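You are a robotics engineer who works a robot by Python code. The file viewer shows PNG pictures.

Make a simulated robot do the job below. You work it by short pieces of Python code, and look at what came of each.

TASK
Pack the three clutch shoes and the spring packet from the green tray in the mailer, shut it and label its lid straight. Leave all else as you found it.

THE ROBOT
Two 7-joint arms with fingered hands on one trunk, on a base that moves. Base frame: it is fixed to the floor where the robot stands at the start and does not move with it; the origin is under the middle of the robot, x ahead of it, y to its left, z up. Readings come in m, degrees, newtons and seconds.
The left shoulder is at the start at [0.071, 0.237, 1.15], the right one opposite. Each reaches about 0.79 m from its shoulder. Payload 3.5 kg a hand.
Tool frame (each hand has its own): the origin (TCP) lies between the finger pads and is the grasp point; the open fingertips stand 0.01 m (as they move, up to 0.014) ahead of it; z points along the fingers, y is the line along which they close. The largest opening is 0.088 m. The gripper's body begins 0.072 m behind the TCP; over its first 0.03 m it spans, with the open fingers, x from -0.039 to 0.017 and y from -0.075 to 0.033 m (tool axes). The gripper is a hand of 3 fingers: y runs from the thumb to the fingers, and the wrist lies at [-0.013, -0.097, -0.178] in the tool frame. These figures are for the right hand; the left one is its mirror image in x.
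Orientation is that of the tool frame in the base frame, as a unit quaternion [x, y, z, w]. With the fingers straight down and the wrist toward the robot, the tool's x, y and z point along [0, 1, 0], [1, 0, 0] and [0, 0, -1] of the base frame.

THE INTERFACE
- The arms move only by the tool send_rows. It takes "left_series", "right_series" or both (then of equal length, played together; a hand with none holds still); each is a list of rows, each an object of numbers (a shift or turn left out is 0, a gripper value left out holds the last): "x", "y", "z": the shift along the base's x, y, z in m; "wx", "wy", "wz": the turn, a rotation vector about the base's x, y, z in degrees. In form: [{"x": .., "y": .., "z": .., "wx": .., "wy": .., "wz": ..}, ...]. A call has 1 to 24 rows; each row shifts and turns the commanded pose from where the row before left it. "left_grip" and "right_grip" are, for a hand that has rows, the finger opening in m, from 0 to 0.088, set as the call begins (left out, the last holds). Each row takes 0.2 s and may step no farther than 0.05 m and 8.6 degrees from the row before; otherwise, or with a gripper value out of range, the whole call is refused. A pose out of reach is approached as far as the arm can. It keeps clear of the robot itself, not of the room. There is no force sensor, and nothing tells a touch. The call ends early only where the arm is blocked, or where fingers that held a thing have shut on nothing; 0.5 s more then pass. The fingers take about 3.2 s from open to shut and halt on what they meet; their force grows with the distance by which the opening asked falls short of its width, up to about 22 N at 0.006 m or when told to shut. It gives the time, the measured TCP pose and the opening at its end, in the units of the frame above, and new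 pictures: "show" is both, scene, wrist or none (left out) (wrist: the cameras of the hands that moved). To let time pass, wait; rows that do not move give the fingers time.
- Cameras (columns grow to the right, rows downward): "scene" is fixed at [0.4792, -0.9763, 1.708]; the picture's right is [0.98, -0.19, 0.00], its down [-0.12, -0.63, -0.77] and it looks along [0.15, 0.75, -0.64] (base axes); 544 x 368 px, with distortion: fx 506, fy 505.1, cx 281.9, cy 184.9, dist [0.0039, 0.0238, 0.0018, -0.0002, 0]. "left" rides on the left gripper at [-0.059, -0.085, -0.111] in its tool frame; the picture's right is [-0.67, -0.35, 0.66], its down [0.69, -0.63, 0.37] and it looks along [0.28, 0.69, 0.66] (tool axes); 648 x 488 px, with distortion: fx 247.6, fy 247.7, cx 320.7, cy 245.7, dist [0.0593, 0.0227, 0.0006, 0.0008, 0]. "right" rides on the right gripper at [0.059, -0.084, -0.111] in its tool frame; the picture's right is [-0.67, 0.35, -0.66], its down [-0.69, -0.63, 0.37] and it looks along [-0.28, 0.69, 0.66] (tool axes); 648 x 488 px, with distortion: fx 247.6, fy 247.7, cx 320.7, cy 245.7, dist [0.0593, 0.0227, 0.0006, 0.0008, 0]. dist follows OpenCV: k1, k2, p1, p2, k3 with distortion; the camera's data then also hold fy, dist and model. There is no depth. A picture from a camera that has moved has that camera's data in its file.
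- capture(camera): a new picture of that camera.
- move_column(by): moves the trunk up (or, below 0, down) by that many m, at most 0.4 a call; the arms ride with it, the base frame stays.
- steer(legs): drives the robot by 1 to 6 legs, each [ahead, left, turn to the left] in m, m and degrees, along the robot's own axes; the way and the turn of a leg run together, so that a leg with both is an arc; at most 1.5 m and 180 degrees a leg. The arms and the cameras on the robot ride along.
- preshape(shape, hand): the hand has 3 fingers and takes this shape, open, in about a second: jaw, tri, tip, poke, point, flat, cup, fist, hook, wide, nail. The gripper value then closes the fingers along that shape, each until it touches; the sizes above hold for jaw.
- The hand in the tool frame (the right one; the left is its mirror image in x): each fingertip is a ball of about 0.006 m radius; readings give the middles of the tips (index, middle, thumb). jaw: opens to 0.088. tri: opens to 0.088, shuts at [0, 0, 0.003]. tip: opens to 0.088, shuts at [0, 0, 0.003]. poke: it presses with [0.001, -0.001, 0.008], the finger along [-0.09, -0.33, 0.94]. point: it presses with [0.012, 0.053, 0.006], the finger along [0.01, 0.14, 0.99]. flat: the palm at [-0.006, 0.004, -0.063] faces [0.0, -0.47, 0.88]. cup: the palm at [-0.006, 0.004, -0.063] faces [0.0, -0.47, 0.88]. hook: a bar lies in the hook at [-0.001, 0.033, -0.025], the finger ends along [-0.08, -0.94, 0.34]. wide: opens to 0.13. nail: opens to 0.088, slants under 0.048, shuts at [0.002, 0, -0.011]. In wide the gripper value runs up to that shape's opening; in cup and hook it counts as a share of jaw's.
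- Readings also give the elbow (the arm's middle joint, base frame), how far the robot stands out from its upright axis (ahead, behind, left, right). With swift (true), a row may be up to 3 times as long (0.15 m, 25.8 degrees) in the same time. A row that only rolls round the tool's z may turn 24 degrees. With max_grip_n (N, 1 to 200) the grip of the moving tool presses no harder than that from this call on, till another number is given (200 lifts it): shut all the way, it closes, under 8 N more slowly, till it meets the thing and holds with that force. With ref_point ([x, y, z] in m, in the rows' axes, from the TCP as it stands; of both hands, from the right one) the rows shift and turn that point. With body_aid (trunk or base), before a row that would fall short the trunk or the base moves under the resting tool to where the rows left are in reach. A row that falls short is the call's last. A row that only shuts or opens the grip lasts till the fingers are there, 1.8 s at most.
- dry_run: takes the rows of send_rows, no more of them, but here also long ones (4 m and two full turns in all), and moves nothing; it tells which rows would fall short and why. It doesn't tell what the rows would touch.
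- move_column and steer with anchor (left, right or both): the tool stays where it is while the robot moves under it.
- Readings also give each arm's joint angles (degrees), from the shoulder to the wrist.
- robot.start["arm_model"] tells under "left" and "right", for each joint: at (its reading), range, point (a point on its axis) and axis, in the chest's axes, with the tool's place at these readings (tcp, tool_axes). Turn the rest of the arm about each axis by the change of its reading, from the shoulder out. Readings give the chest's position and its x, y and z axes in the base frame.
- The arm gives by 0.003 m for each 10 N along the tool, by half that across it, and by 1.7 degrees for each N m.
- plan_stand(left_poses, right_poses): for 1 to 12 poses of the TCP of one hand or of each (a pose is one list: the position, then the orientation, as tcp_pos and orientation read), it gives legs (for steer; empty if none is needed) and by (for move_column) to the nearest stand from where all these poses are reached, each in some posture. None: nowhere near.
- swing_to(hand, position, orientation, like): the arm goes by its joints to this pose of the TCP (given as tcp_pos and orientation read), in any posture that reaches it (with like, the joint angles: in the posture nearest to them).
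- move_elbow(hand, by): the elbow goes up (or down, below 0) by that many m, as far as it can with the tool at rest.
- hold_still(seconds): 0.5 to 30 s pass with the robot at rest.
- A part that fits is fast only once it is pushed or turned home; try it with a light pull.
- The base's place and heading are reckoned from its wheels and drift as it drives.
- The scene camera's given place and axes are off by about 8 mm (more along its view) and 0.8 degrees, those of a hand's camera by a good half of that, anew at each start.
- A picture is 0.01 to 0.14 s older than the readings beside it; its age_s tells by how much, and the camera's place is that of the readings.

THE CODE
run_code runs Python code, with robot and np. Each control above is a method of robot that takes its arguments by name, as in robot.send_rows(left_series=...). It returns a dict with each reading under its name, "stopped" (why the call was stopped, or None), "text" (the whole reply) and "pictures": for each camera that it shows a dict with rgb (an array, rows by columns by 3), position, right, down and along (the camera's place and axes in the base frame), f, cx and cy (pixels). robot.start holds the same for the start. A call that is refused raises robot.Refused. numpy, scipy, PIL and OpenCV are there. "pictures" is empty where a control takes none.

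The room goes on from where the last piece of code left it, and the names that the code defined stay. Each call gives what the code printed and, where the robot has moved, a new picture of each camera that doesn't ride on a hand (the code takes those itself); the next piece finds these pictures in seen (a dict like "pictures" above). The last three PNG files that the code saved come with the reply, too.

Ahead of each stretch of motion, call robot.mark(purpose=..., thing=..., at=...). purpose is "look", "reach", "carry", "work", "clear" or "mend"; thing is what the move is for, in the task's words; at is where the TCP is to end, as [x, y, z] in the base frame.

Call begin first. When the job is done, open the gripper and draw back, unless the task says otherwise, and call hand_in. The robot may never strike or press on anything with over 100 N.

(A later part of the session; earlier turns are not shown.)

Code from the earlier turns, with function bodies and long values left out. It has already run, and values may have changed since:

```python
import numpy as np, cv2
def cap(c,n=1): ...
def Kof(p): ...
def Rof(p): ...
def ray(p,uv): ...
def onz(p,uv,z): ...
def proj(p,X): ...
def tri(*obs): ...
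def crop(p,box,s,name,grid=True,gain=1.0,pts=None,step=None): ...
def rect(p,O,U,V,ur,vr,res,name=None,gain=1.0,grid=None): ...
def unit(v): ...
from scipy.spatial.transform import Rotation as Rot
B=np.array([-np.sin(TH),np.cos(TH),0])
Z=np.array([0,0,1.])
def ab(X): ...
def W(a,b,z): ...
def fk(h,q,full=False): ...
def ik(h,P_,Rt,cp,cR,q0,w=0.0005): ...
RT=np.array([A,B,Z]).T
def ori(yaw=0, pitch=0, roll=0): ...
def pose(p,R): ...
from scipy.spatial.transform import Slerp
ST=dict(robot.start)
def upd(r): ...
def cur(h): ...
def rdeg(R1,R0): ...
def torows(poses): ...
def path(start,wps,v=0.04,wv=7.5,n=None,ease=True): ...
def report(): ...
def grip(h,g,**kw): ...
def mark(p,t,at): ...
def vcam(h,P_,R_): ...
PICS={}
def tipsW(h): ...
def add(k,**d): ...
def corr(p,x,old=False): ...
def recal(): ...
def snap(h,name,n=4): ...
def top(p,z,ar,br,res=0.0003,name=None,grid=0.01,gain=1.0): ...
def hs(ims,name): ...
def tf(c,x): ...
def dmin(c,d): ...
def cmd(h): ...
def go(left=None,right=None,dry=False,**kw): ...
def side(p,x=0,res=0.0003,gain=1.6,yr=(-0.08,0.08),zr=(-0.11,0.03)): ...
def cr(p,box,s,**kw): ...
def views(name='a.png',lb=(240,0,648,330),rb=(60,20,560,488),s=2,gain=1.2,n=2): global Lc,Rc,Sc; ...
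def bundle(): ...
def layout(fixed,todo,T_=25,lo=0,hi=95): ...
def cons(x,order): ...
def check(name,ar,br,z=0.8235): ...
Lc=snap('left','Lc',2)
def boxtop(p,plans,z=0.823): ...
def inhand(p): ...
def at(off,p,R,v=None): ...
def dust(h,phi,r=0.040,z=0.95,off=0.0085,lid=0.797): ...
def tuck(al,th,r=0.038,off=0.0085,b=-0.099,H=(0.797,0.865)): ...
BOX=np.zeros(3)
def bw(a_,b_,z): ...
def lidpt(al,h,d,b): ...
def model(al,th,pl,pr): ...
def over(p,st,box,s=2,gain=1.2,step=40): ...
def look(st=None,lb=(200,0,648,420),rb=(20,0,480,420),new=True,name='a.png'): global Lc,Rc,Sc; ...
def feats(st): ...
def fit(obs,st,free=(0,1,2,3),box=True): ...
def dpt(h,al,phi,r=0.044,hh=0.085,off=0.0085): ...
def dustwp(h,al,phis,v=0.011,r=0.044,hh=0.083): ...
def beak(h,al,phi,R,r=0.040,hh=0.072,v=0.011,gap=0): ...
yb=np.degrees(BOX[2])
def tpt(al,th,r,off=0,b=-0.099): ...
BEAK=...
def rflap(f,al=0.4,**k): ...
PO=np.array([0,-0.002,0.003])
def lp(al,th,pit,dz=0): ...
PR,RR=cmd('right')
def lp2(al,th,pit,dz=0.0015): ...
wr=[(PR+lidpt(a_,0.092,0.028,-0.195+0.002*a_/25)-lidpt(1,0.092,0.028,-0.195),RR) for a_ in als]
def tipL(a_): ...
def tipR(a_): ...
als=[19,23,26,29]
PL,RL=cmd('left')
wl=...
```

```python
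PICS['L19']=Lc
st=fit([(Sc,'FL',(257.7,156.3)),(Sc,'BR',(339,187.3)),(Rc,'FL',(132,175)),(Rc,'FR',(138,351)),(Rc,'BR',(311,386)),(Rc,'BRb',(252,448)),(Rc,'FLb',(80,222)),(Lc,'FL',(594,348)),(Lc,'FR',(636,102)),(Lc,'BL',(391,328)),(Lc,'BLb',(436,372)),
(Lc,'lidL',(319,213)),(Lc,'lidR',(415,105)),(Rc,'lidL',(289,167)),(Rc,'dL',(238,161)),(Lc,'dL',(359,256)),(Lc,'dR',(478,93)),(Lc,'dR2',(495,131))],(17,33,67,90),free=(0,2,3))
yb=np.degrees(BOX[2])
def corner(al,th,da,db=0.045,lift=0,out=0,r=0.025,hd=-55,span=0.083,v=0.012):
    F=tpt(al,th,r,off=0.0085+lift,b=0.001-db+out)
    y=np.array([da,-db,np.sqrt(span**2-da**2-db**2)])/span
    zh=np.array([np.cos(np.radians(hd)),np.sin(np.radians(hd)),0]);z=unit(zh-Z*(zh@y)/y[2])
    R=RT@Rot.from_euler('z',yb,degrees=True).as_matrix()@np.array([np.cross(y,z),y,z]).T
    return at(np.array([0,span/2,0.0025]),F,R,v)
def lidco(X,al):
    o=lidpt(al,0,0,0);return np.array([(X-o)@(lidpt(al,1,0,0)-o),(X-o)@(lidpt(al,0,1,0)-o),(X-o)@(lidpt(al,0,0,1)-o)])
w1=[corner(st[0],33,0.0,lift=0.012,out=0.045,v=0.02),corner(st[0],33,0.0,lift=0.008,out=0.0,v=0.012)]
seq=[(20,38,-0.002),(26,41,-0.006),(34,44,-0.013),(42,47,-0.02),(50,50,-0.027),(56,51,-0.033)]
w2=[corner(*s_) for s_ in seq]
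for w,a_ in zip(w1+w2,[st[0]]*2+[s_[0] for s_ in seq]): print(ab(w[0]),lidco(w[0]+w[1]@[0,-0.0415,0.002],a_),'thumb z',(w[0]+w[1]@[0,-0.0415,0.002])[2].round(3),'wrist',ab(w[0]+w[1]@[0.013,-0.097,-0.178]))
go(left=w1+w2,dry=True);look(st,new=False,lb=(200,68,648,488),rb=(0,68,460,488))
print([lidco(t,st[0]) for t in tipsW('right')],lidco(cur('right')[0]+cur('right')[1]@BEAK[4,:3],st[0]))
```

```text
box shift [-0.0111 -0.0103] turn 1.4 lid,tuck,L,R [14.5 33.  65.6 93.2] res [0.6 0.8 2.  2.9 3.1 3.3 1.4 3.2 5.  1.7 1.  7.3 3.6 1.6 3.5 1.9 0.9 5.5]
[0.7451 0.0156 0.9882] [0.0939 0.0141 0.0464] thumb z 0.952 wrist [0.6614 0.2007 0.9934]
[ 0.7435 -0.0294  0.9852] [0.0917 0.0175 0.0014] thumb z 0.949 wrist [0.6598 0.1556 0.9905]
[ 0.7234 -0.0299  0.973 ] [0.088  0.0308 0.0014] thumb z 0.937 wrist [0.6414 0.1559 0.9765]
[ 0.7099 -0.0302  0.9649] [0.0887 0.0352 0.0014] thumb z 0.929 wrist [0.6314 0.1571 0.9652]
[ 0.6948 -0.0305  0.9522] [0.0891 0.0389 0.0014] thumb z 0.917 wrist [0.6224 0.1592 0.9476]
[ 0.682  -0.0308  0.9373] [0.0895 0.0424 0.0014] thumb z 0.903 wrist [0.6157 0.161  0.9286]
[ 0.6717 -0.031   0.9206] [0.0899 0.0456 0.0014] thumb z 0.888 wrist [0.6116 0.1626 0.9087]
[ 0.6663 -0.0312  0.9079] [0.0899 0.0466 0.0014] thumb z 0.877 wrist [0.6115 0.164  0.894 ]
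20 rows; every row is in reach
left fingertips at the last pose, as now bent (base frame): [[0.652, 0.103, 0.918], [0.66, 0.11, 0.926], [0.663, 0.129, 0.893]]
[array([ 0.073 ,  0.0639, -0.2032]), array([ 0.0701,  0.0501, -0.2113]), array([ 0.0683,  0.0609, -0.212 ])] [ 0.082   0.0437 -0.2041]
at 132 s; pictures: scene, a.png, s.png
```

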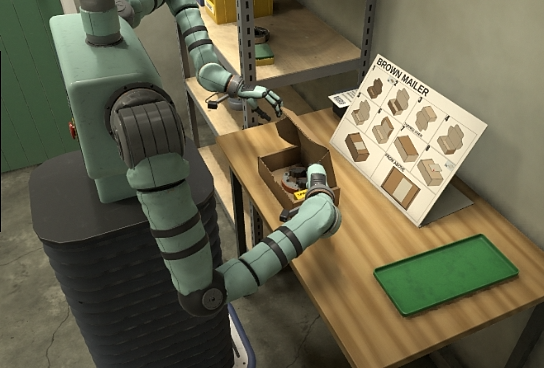

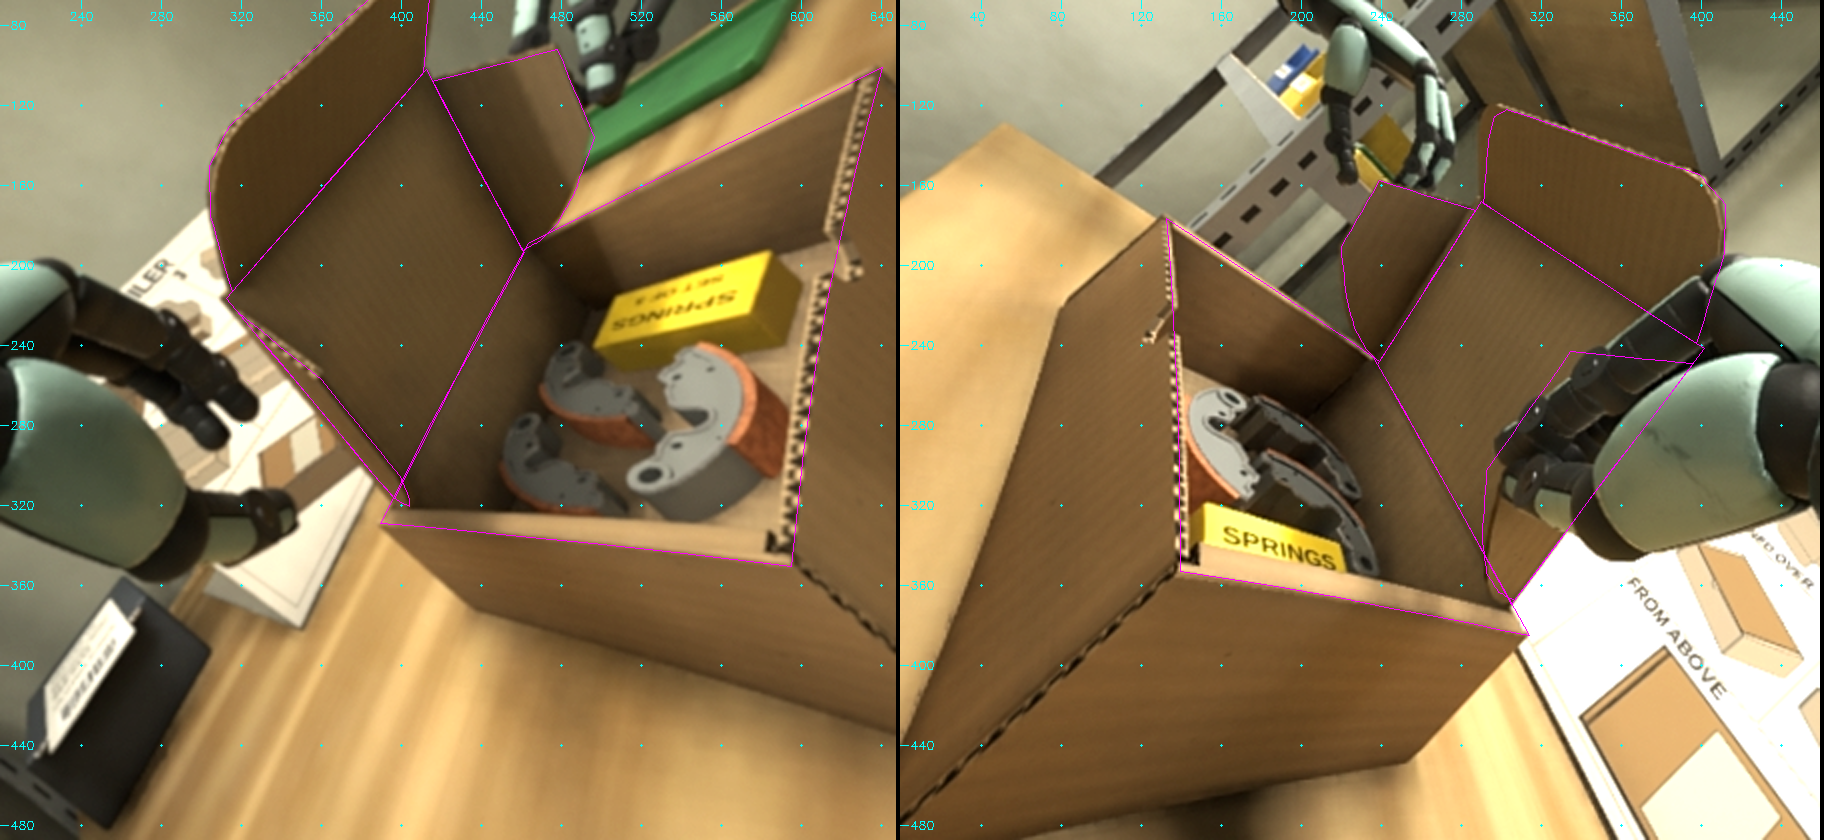

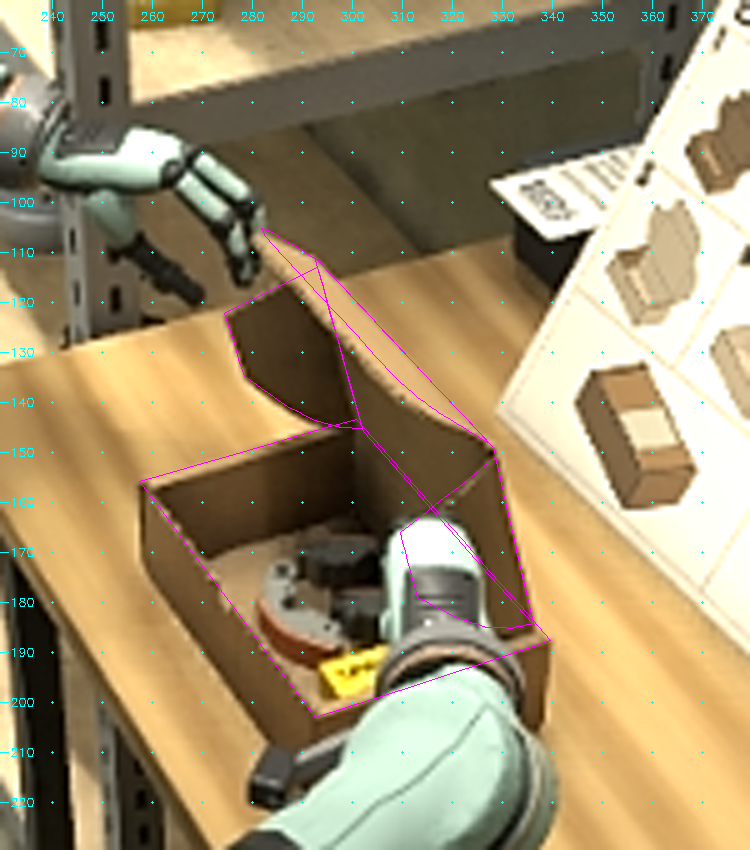

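```python
RR=ori(88+yb,45)
def rf(al,d=0.036,h=0.082,b=-0.201,v=0.012): return at(np.array([-0.002,0,0.0025]),lidpt(al,h,d,b),RR,v)
wr=[rf(st[0],0.052,0.073)]
w1=[(W(0.725,0.045,0.975),Slerp([0,1],Rot.from_matrix([cmd('left')[1],w1[0][1]]))(0.6).as_matrix(),0.005),corner(st[0],33,0.008,lift=0.012,out=0.04,v=0.01),corner(st[0],33,0.008,lift=0.008,out=0.001,v=0.012)]
go(left=w1,right=wr,dry=True)
mark('reach','mailer: left side flap of the lid',w1[-1][0])
go(left=w1,right=wr,left_grip=0.071)
print([lidco(t,st[0]) for t in tipsW('right')],[lidco(t,st[0]) for t in tipsW('left')])
look((st[0],33,88,90),lb=(200,68,648,488),rb=(0,68,460,488))
```

```text
13 rows; every row is in reach
left fingertips at the last pose, as now bent (base frame): [[0.73, 0.124, 0.998], [0.74, 0.133, 1.001], [0.725, 0.146, 0.969]]
right fingertips at the last pose, as now bent (base frame): [[0.742, -0.046, 0.922], [0.757, -0.043, 0.924], [0.751, -0.051, 0.919]]
left [ 0.7394 -0.0279  0.9852] yaw,pitch,roll [-60.5  58.2  11.2] open 0.0712 [10.4, 32.8, -24.3, 107.6, -70.0, 33.4, 78.1] elbow [0.395 0.295 0.985]
right [ 0.7175 -0.2132  0.9237] yaw,pitch,roll [89.  44.8  0.1] open 0.0 [19.2, 31.6, -16.7, 85.6, 140.1, -85.5, -59.9] elbow [ 0.447 -0.479  0.994]
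stopped None t 136.4
[array([ 0.0741,  0.0591, -0.201 ]), array([ 0.0721,  0.0457, -0.2009]), array([ 0.069 ,  0.0534, -0.2052])] [array([ 0.1585,  0.0033, -0.045 ]), array([ 0.1584, -0.0088, -0.0392]), array([0.0936, 0.0243, 0.0033])]
at 136 s; pictures: scene, a.png, s.png
```

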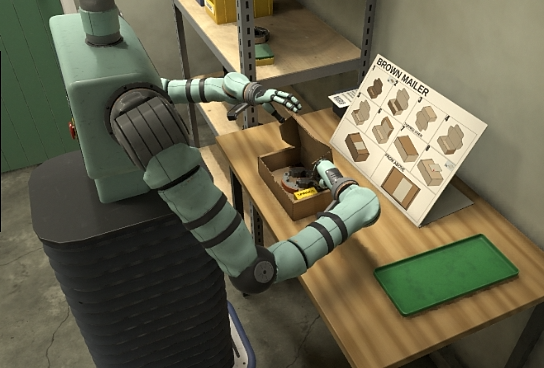

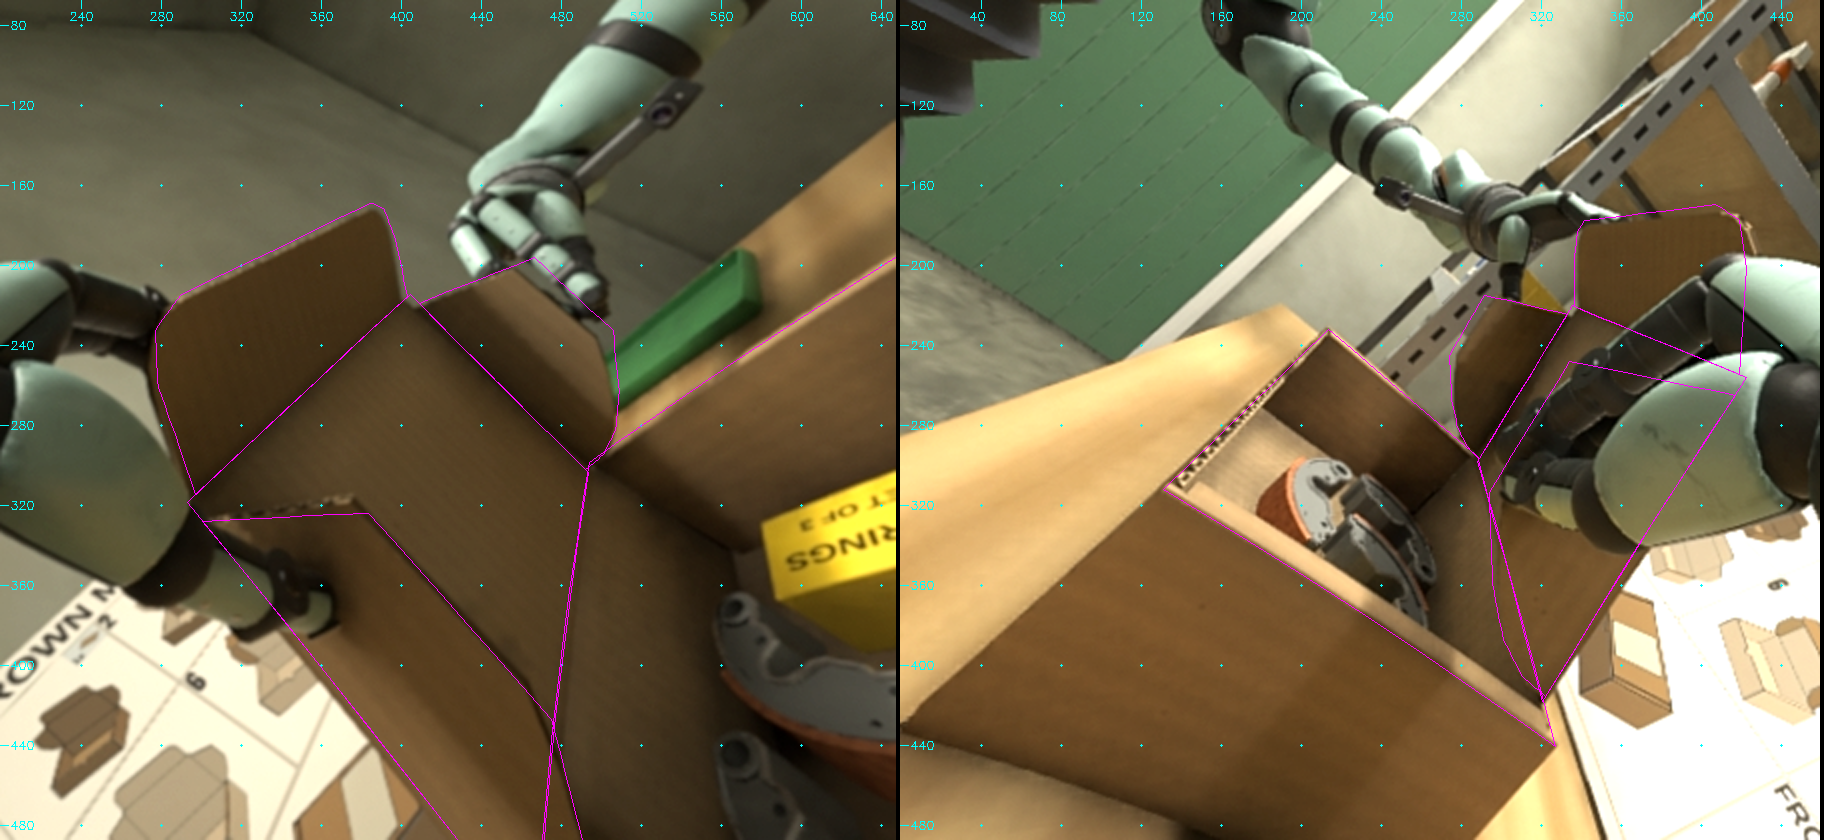

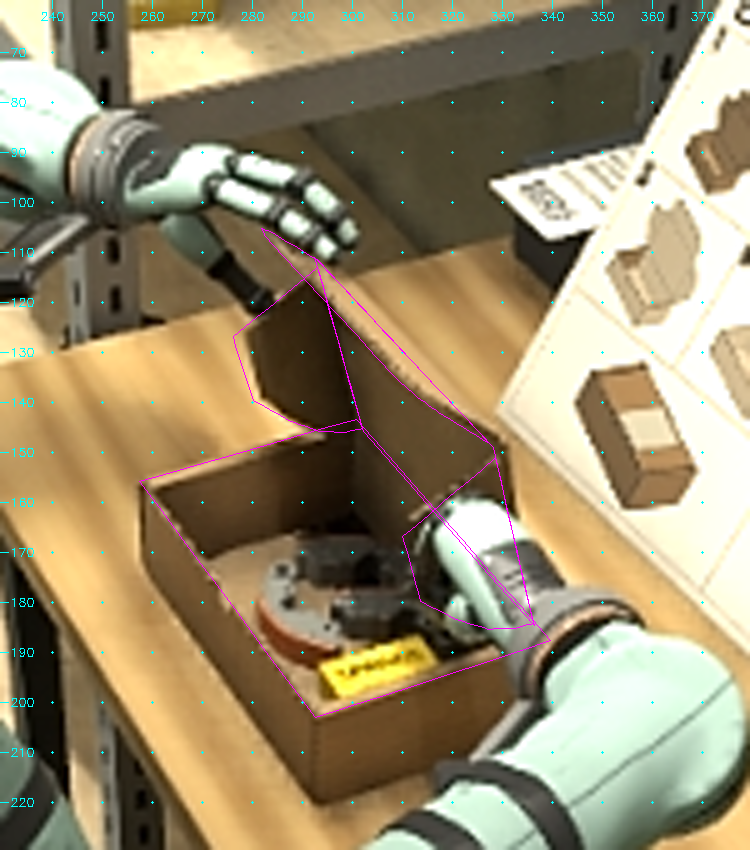

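```python
seq=[(15,35,0.006),(19,38,0.001),(23,40,-0.004),(27,42,-0.007),(31,44,-0.010)]
wl=[corner(*s_)[:2] for s_ in seq]
p0=cmd('right')[0];p1=rf(31,0.036,0.080)[0]
wr=[(p0+(p1-p0)*f,RR) for f in (0,0,0.1,0.5,1)]
mark('work','mailer lid',corner(52,50,-0.029)[0])
go(left=wl,right=wr,raw=True)
print([lidco(t,31) for t in tipsW('right')],[lidco(t,31) for t in tipsW('left')])
look((31,44,90,92),lb=(200,68,648,488),rb=(0,68,460,488))
```

```text
left [ 0.6999 -0.0294  0.957 ] yaw,pitch,roll [-63.4  63.9  21.6] open 0.0728 [3.3, 27.2, -21.2, 104.1, -65.8, 48.9, 48.5] elbow [0.356 0.275 0.962]
right [ 0.7162 -0.2135  0.9177] yaw,pitch,roll [89.  44.8  0.1] open 0.0 [18.6, 31.2, -16.7, 85.0, 140.1, -85.8, -60.8] elbow [ 0.446 -0.478  0.992]
stopped None t 137.9
[array([ 0.0841,  0.0414, -0.2008]), array([ 0.0768,  0.0276, -0.2015]), array([ 0.0769,  0.0359, -0.2055])] [array([ 0.1533,  0.0143, -0.0452]), array([ 0.152 ,  0.0019, -0.0403]), array([0.0881, 0.0388, 0.0023])]
at 138 s; pictures: scene, a.png, s.png
```

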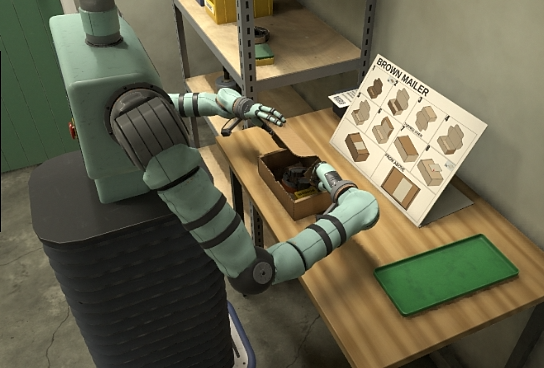

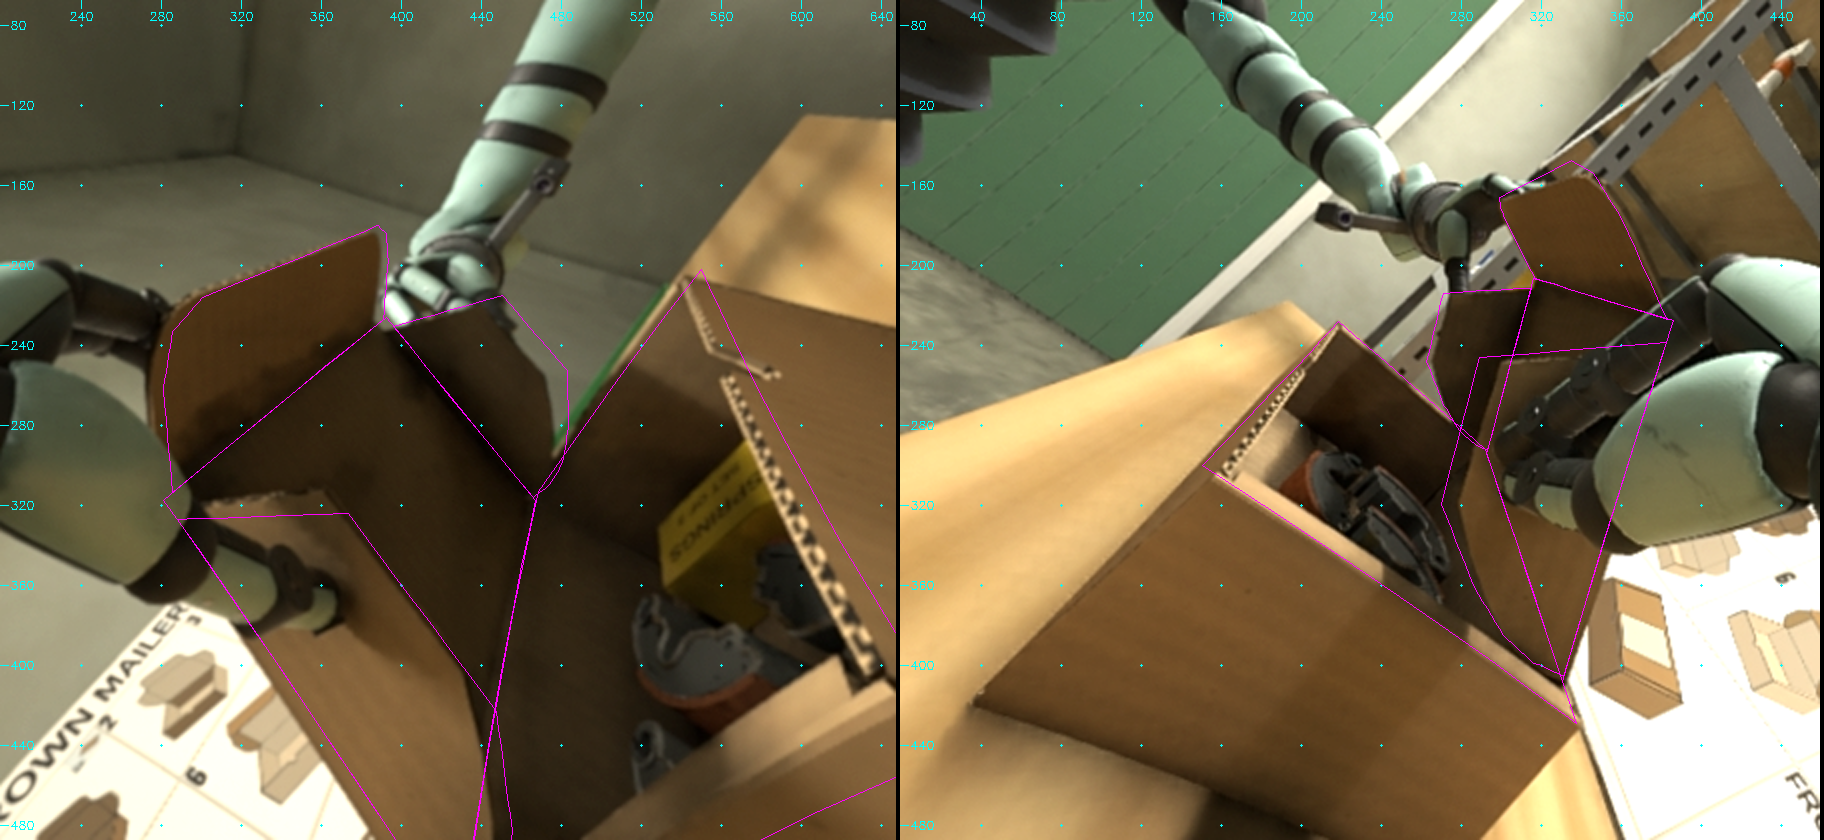

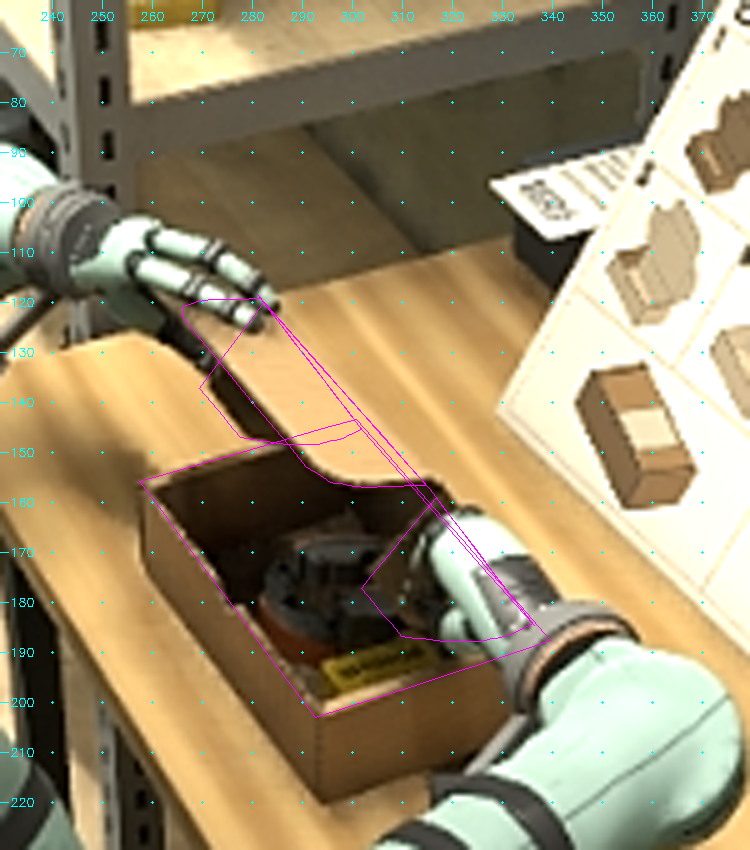

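```python
seq=[(35,46,-0.013),(39,48,-0.017),(43,50,-0.021),(47,52,-0.025),(51,54,-0.029)]
wl=[corner(*s_)[:2] for s_ in seq]
wr=[rf(s_[0]-2,0.036,0.082,b=-0.2015)[:2] for s_ in seq]
go(left=wl,right=wr,raw=True)
print([lidco(t,48) for t in tipsW('right')],[lidco(t,48) for t in tipsW('left')],tipsW('left')[:,2],tipsW('right')[:,2])
look((49,54,90,92),lb=(200,68,648,488),rb=(0,68,460,488))
```

```text
left [ 0.6706 -0.0295  0.9183] yaw,pitch,roll [-66.1  68.4  34.3] open 0.0681 [1.1, 25.3, -22.3, 96.2, -65.1, 64.2, 21.0] elbow [0.348 0.266 0.96 ]
right [ 0.7022 -0.2142  0.8936] yaw,pitch,roll [89.2 44.9  0.2] open 0.0 [16.3, 30.0, -16.8, 83.5, 139.6, -86.7, -64.0] elbow [ 0.43  -0.476  0.984]
stopped None t 139.4
[array([ 0.0868,  0.0423, -0.2012]), array([ 0.0758,  0.0312, -0.2018]), array([ 0.0773,  0.0399, -0.2069])] [array([ 0.1505,  0.0261, -0.0451]), array([ 0.149 ,  0.0132, -0.0406]), array([0.0862, 0.0511, 0.0035])] [0.9463 0.9549 0.8846] [0.8916 0.8925 0.8871]
at 139 s; pictures: scene, a.png, s.png
```

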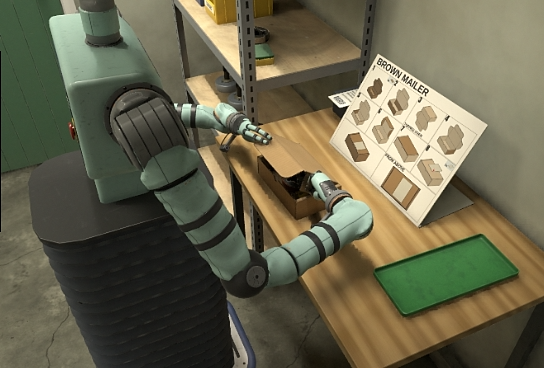

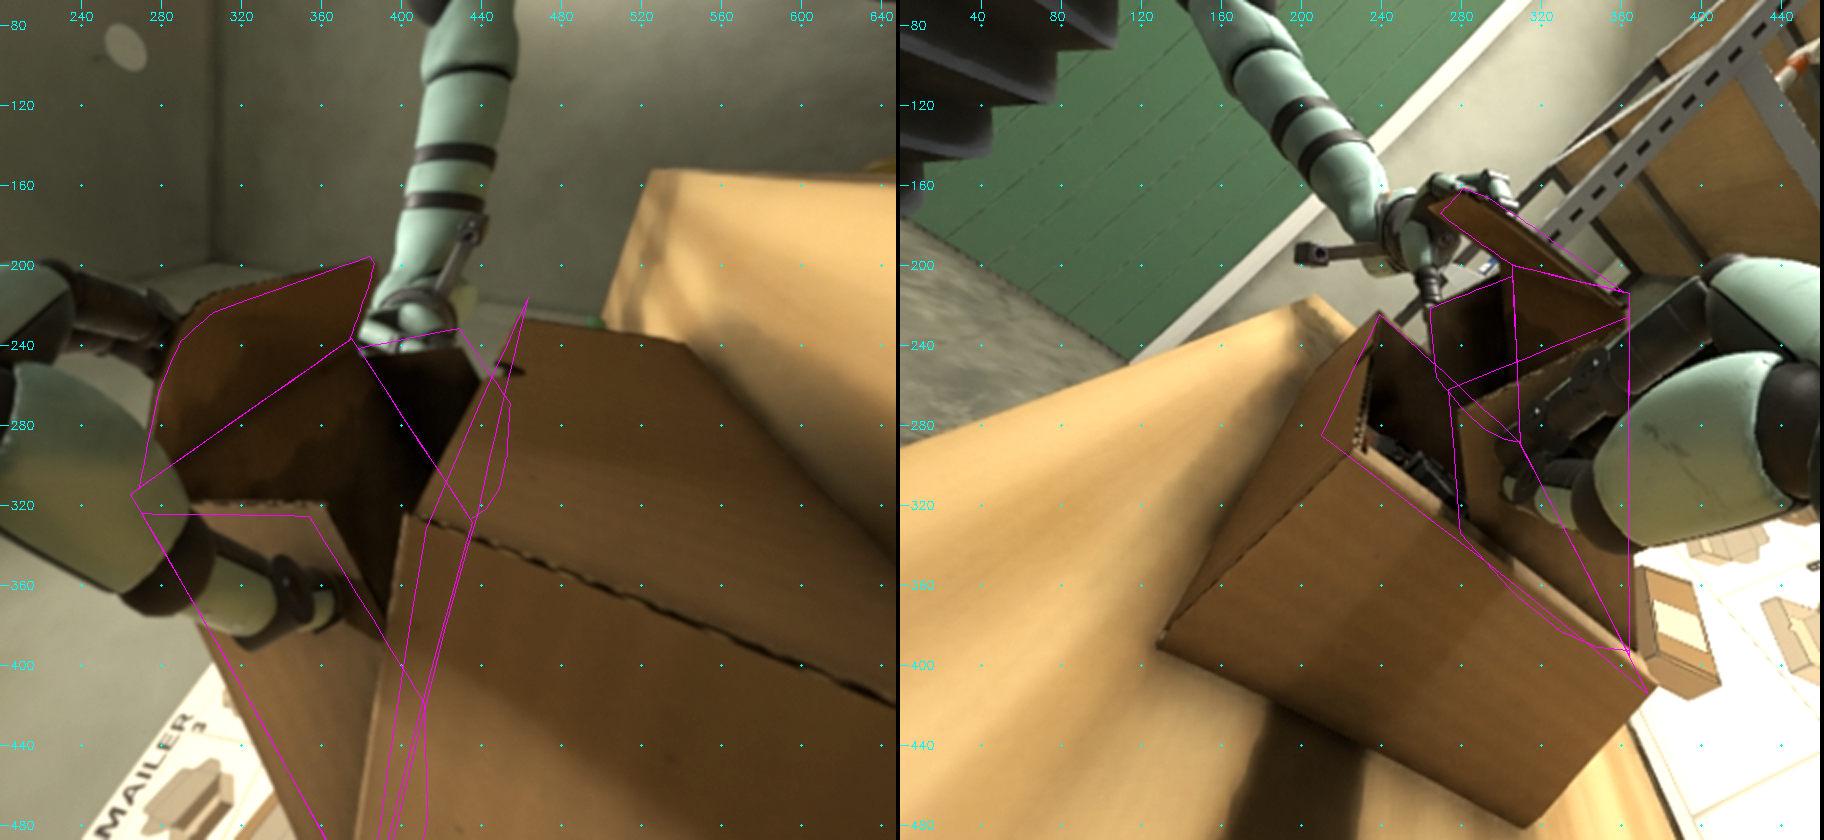

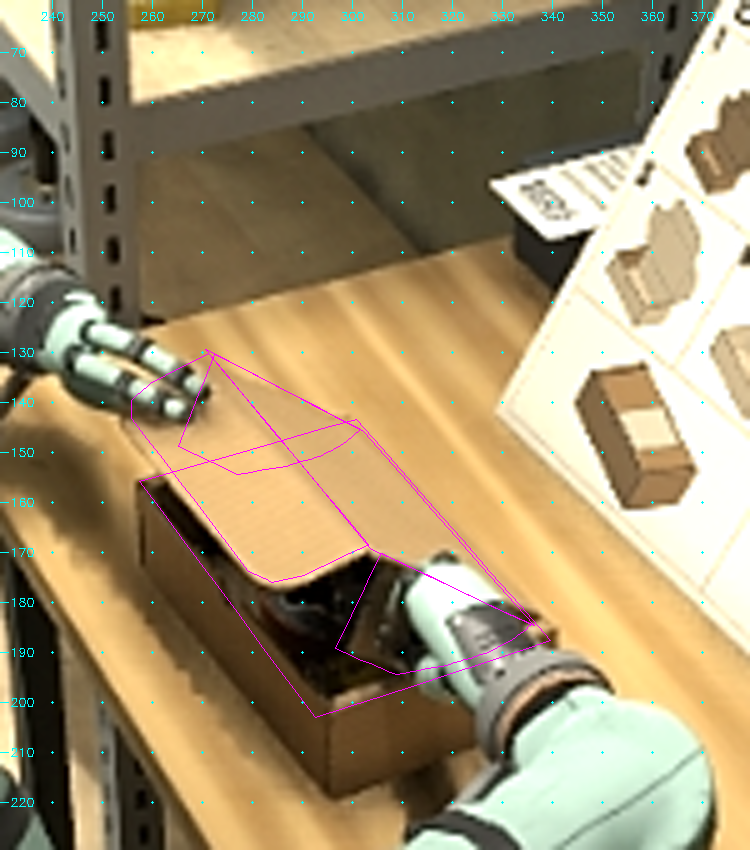

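```python
st=fit([(Sc,'FL',(257.3,156)),(Sc,'FRb',(296.3,219.3)),(Sc,'FR',(296,201)),(Sc,'BR',(341,186.3)),(Rc,'FL',(239.5,223)),(Rc,'FR',(226,294)),(Rc,'FRb',(127,391)),(Rc,'BR',(378,409)),(Rc,'BRb',(311,482)),(Lc,'FL',(401,323)),(Lc,'FRb',(541,239)),
(Rc,'dR',(278,272)),(Lc,'dL',(362,318)),(Lc,'dR',(430,241))],(50,54,92,92),free=(0,2,3))
yb=np.degrees(BOX[2])
Rh=Rot.from_rotvec(B*np.radians(12)).as_matrix()@ori(70,12)
print('fingers along',ab(Rh[:,2]))
IT_=np.array([0.0055,-0.001,0.0025])
wr=[(W(0.712,-0.235,0.905),ori(88,42),0.025),(W(0.775,-0.225,0.915),ori(80,26)),at(IT_,bw(0.822,-0.12,0.89),Rh),at(IT_,bw(0.816,-0.07,0.853),Rh,0.025),at(IT_,bw(0.8075,-0.066,0.848),Rh,0.01)]
for w in wr: print(ab(w[0]),'cam',lidco(w[0]+w[1]@[0.059,-0.085,-0.111],st[0]),'flange',lidco(w[0]+w[1]@[-0.012,-0.055,-0.115],st[0]))
go(right=wr,dry=True);
FS=np.array([(-0.005,0.0415,0.0025,.006),(-0.005,0.047,-0.010,.0065),(-0.006,0.05,-0.031,.008),(0.009,0.0415,0.003,.006),(0.010,0.049,-0.008,.0065),(0.012,0.055,-0.030,.008)])
def tk(al,th,R,r=0.029,b=-0.043,gap=0):
    p0=tpt(al,th,r,0,b);n=unit(tpt(al,th,r,0.01,b)-p0);C=(FS[:,:3]-[0.002,0.0415,0.003])@R.T
    return at(np.array([0.002,0.0415,0.003]),p0+n*(0.0015+gap-(C@n-FS[:,3]).min()),R)
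Rt=ori(-55,47,8);sl=Slerp([0,1],Rot.from_matrix([cmd('left')[1],Rt]))
seq=[(50,56,.15),(50.5,59,.32),(51,63,.5),(52,68,.68),(53,74,.85),(54,81,1),(55,88,1),(56.5,94,1),(58,99,1)]
wl=[tk(a_,t,sl(f).as_matrix()) for a_,t,f in seq]
print(ab(cmd('left')[0]),ab(tk(50,54,cmd('left')[1])[0]),np.linalg.norm(rdeg(Rt,cmd('left')[1])))
for w in wl+[tk(74,102,Rt)]: print(ab(w[0]),'thumb',ab(w[0]+w[1]@[0,-0.0415,0.002]))
go(left=wl+[tk(66,106,Rt),tk(74,102,Rt)],raw=True,dry=True);
```

```text
box shift [-0.0084 -0.0056] turn 4.8 lid,tuck,L,R [50.5 54.  95.1 94.8] res [ 1.1  1.1  0.8  1.7  2.1  2.   0.2  2.2  1.8 13.   4.6  1.4  1.2  0.6]
fingers along [-0.1338  0.1954 -0.9716]
[ 0.712 -0.235  0.905] cam [ 0.1674  0.0531 -0.3575] flange [ 0.1259 -0.0111 -0.3464]
[ 0.775 -0.225  0.915] cam [ 0.1591 -0.0146 -0.3291] flange [ 0.1118 -0.0753 -0.3229]
[ 0.8208 -0.1194  0.8915] cam [ 0.122  -0.0737 -0.1953] flange [ 0.0589 -0.118  -0.1993]
[ 0.8107 -0.0701  0.8545] cam [ 0.1031 -0.0413 -0.1453] flange [ 0.04   -0.0857 -0.1493]
[ 0.8019 -0.0668  0.8495] cam [ 0.1064 -0.0321 -0.1413] flange [ 0.0434 -0.0764 -0.1453]
12 rows; every row is in reach
right fingertips at the last pose, as now bent (base frame): [[0.79, 0.117, 0.848], [0.805, 0.115, 0.846], [0.797, 0.109, 0.846]]
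[ 0.6711 -0.0307  0.917 ] [ 0.6661 -0.0296  0.9185] 38.21194251523061
[ 0.6622 -0.0288  0.9163] thumb [ 0.6734 -0.0064  0.8831]
[ 0.6572 -0.0281  0.9125] thumb [ 0.6638 -0.0048  0.8788]
[ 0.652  -0.0277  0.9093] thumb [ 0.6538 -0.0037  0.8755]
[ 0.6459 -0.0277  0.9064] thumb [ 0.6427 -0.0032  0.873 ]
[ 0.6404 -0.0279  0.9033] thumb [ 0.6326 -0.0033  0.8708]
[ 0.6361 -0.0283  0.8998] thumb [ 0.6243 -0.0038  0.8684]
[ 0.6363 -0.0283  0.8946] thumb [ 0.6246 -0.0038  0.8632]
[ 0.6363 -0.0283  0.8887] thumb [ 0.6245 -0.0038  0.8573]
[ 0.6364 -0.0283  0.8833] thumb [ 0.6247 -0.0037  0.8519]
[ 0.6294 -0.0289  0.8443] thumb [ 0.6176 -0.0043  0.8128]
11 rows; every row is in reach
left fingertips at the last pose, as now bent (base frame): [[0.637, 0.086, 0.871], [0.646, 0.097, 0.874], [0.603, 0.135, 0.813]]
at 139 s; pictures: scene
```

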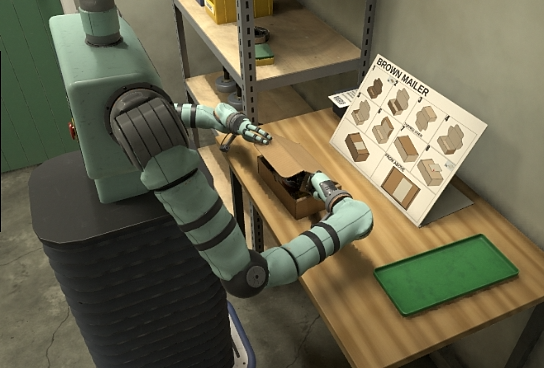

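```python
mark('reach','mailer rear wall',wr[-1][0])
go(right=wr)
look(st,lb=(200,68,648,488),rb=(0,68,460,488))
```

```text
left [ 0.6694 -0.0284  0.9182] yaw,pitch,roll [-66.1  68.4  34.3] open 0.0715 [1.0, 25.4, -22.3, 96.4, -65.2, 64.0, 21.1] elbow [0.347 0.265 0.96 ]
right [ 0.8013 -0.066   0.85  ] yaw,pitch,roll [69.6  7.8 11.3] open 0.0 [46.9, 16.1, -42.2, 63.9, 93.0, -64.5, -19.1] elbow [ 0.571 -0.362  1.042]
stopped None t 143.1
at 143 s; pictures: scene, a.png, s.png
```

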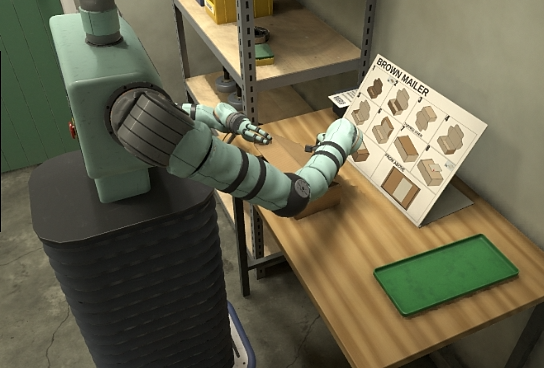

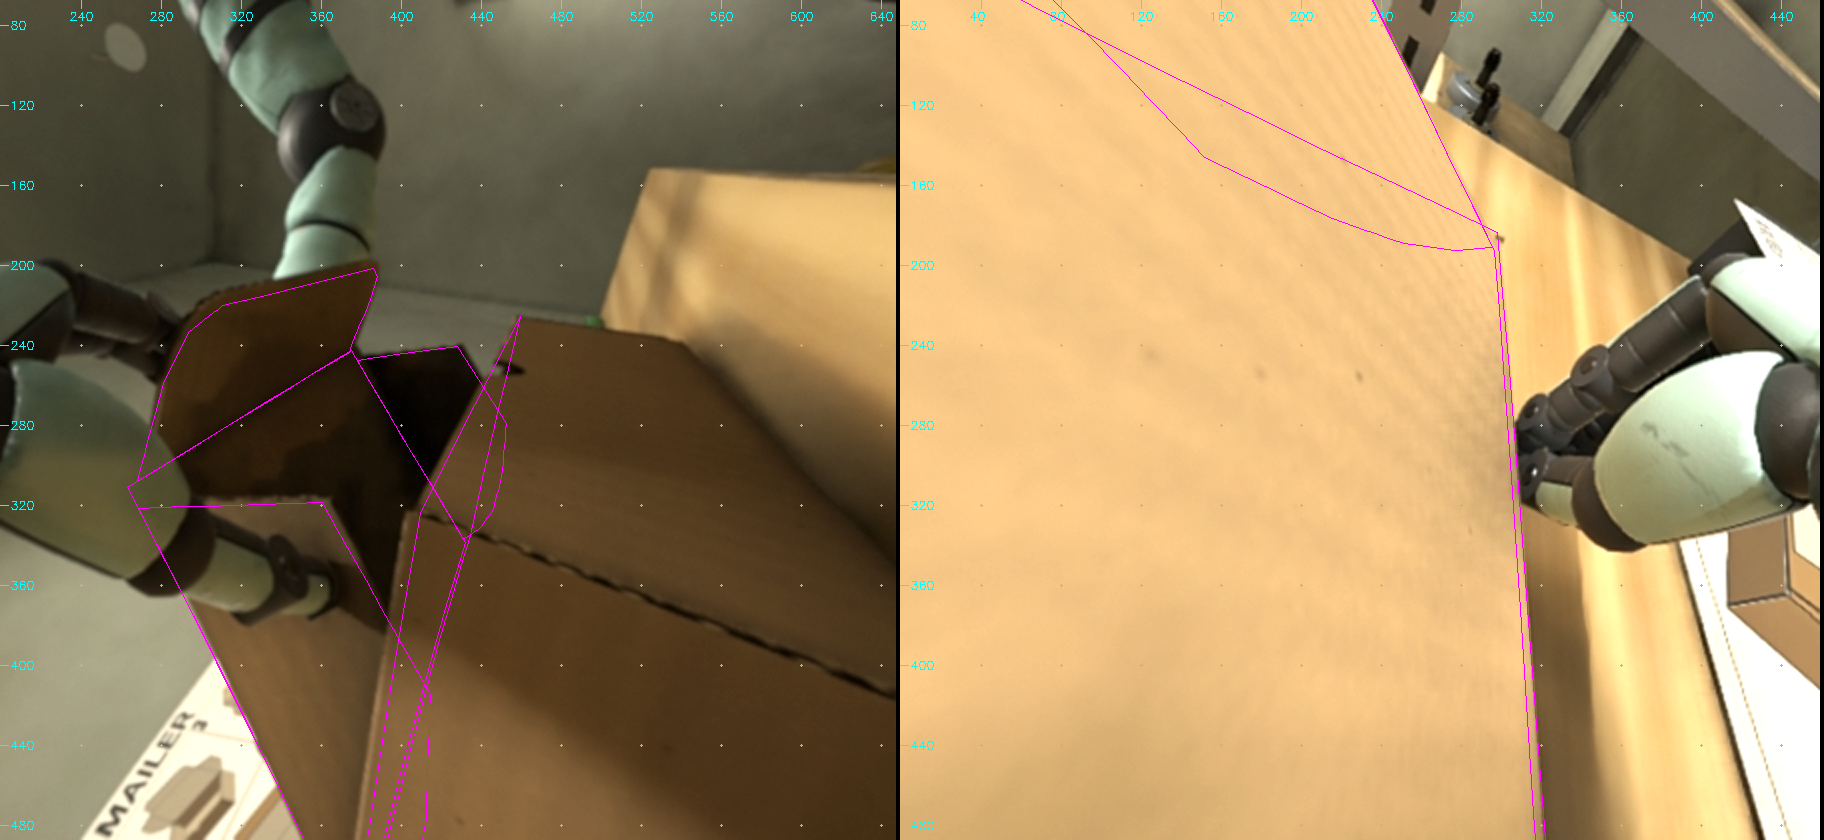

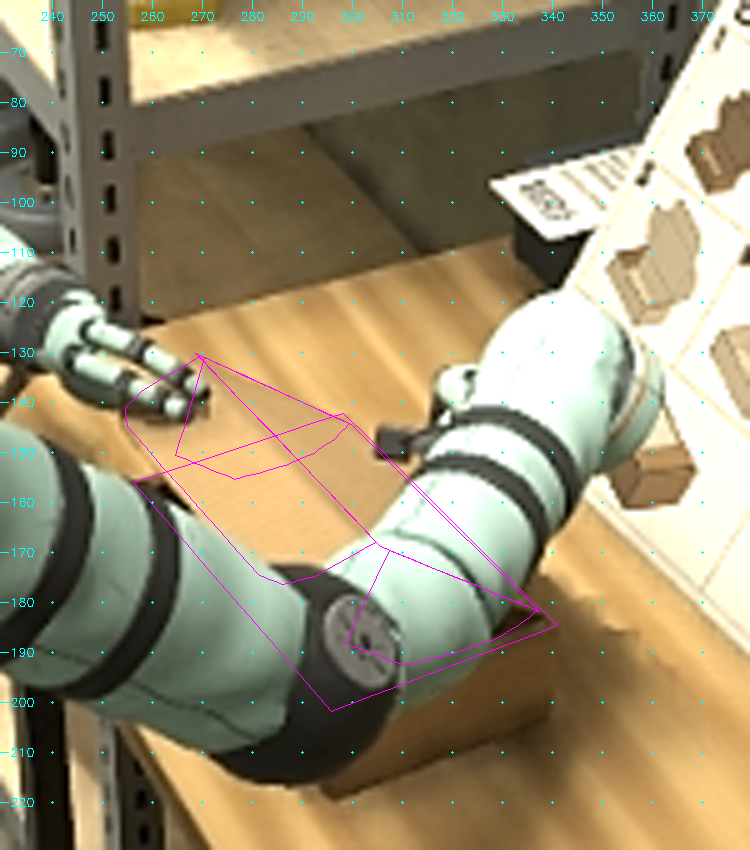

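```python
seq=[(50,54,.18),(50,55,.38),(50,57,.58),(50.5,60,.78),(51.5,66,.93),(53,74,1),(54.5,82,1),(56,90,1)]
wl=[tk(a_,t,sl(f).as_matrix(),r=0.025+0.005*i/7,b=-0.042) for i,(a_,t,f) in enumerate(seq)]
print([ab(w[0]+w[1]@[0,-0.0415,0.002]) for w in wl])
mark('work','mailer: front flap of the lid',tk(72,102,Rt)[0])
go(left=wl,raw=True);print(ST['left_fingertips'],ST['right_fingertips'])
look((56,90,90,90),lb=(200,68,648,488),rb=(0,0,460,420))
```

```text
[array([ 0.6756, -0.0048,  0.8851]), array([ 0.6642, -0.0031,  0.8832]), array([ 0.6529, -0.0021,  0.882 ]), array([ 0.6406, -0.0019,  0.8817]), array([ 0.6306, -0.0023,  0.8796]), array([ 0.6249, -0.0027,  0.874 ]), array([ 0.6237, -0.0028,  0.8666]), array([ 0.6233, -0.0029,  0.8592])]
left [ 0.6323 -0.0259  0.8932] yaw,pitch,roll [-55.1  47.3   8.3] open 0.0722 [-7.2, 36.7, -34.0, 117.9, -82.6, 16.4, 88.2] elbow [0.297 0.312 0.986]
right [ 0.8011 -0.0661  0.8498] yaw,pitch,roll [69.6  7.8 11.3] open 0.0 [47.0, 16.0, -42.1, 63.4, 93.1, -64.5, -19.4] elbow [ 0.571 -0.362  1.042]
stopped None t 145.2
[[-0.0058, 0.0414, 0.0034], [0.0076, 0.044, 0.0032], [0.0011, -0.0413, 0.0031]] [[0.0057, 0.0005, 0.0033], [-0.0086, 0.0006, 0.0035], [-0.0019, -0.006, 0.0018]]
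at 145 s; pictures: scene, a.png, s.png
```

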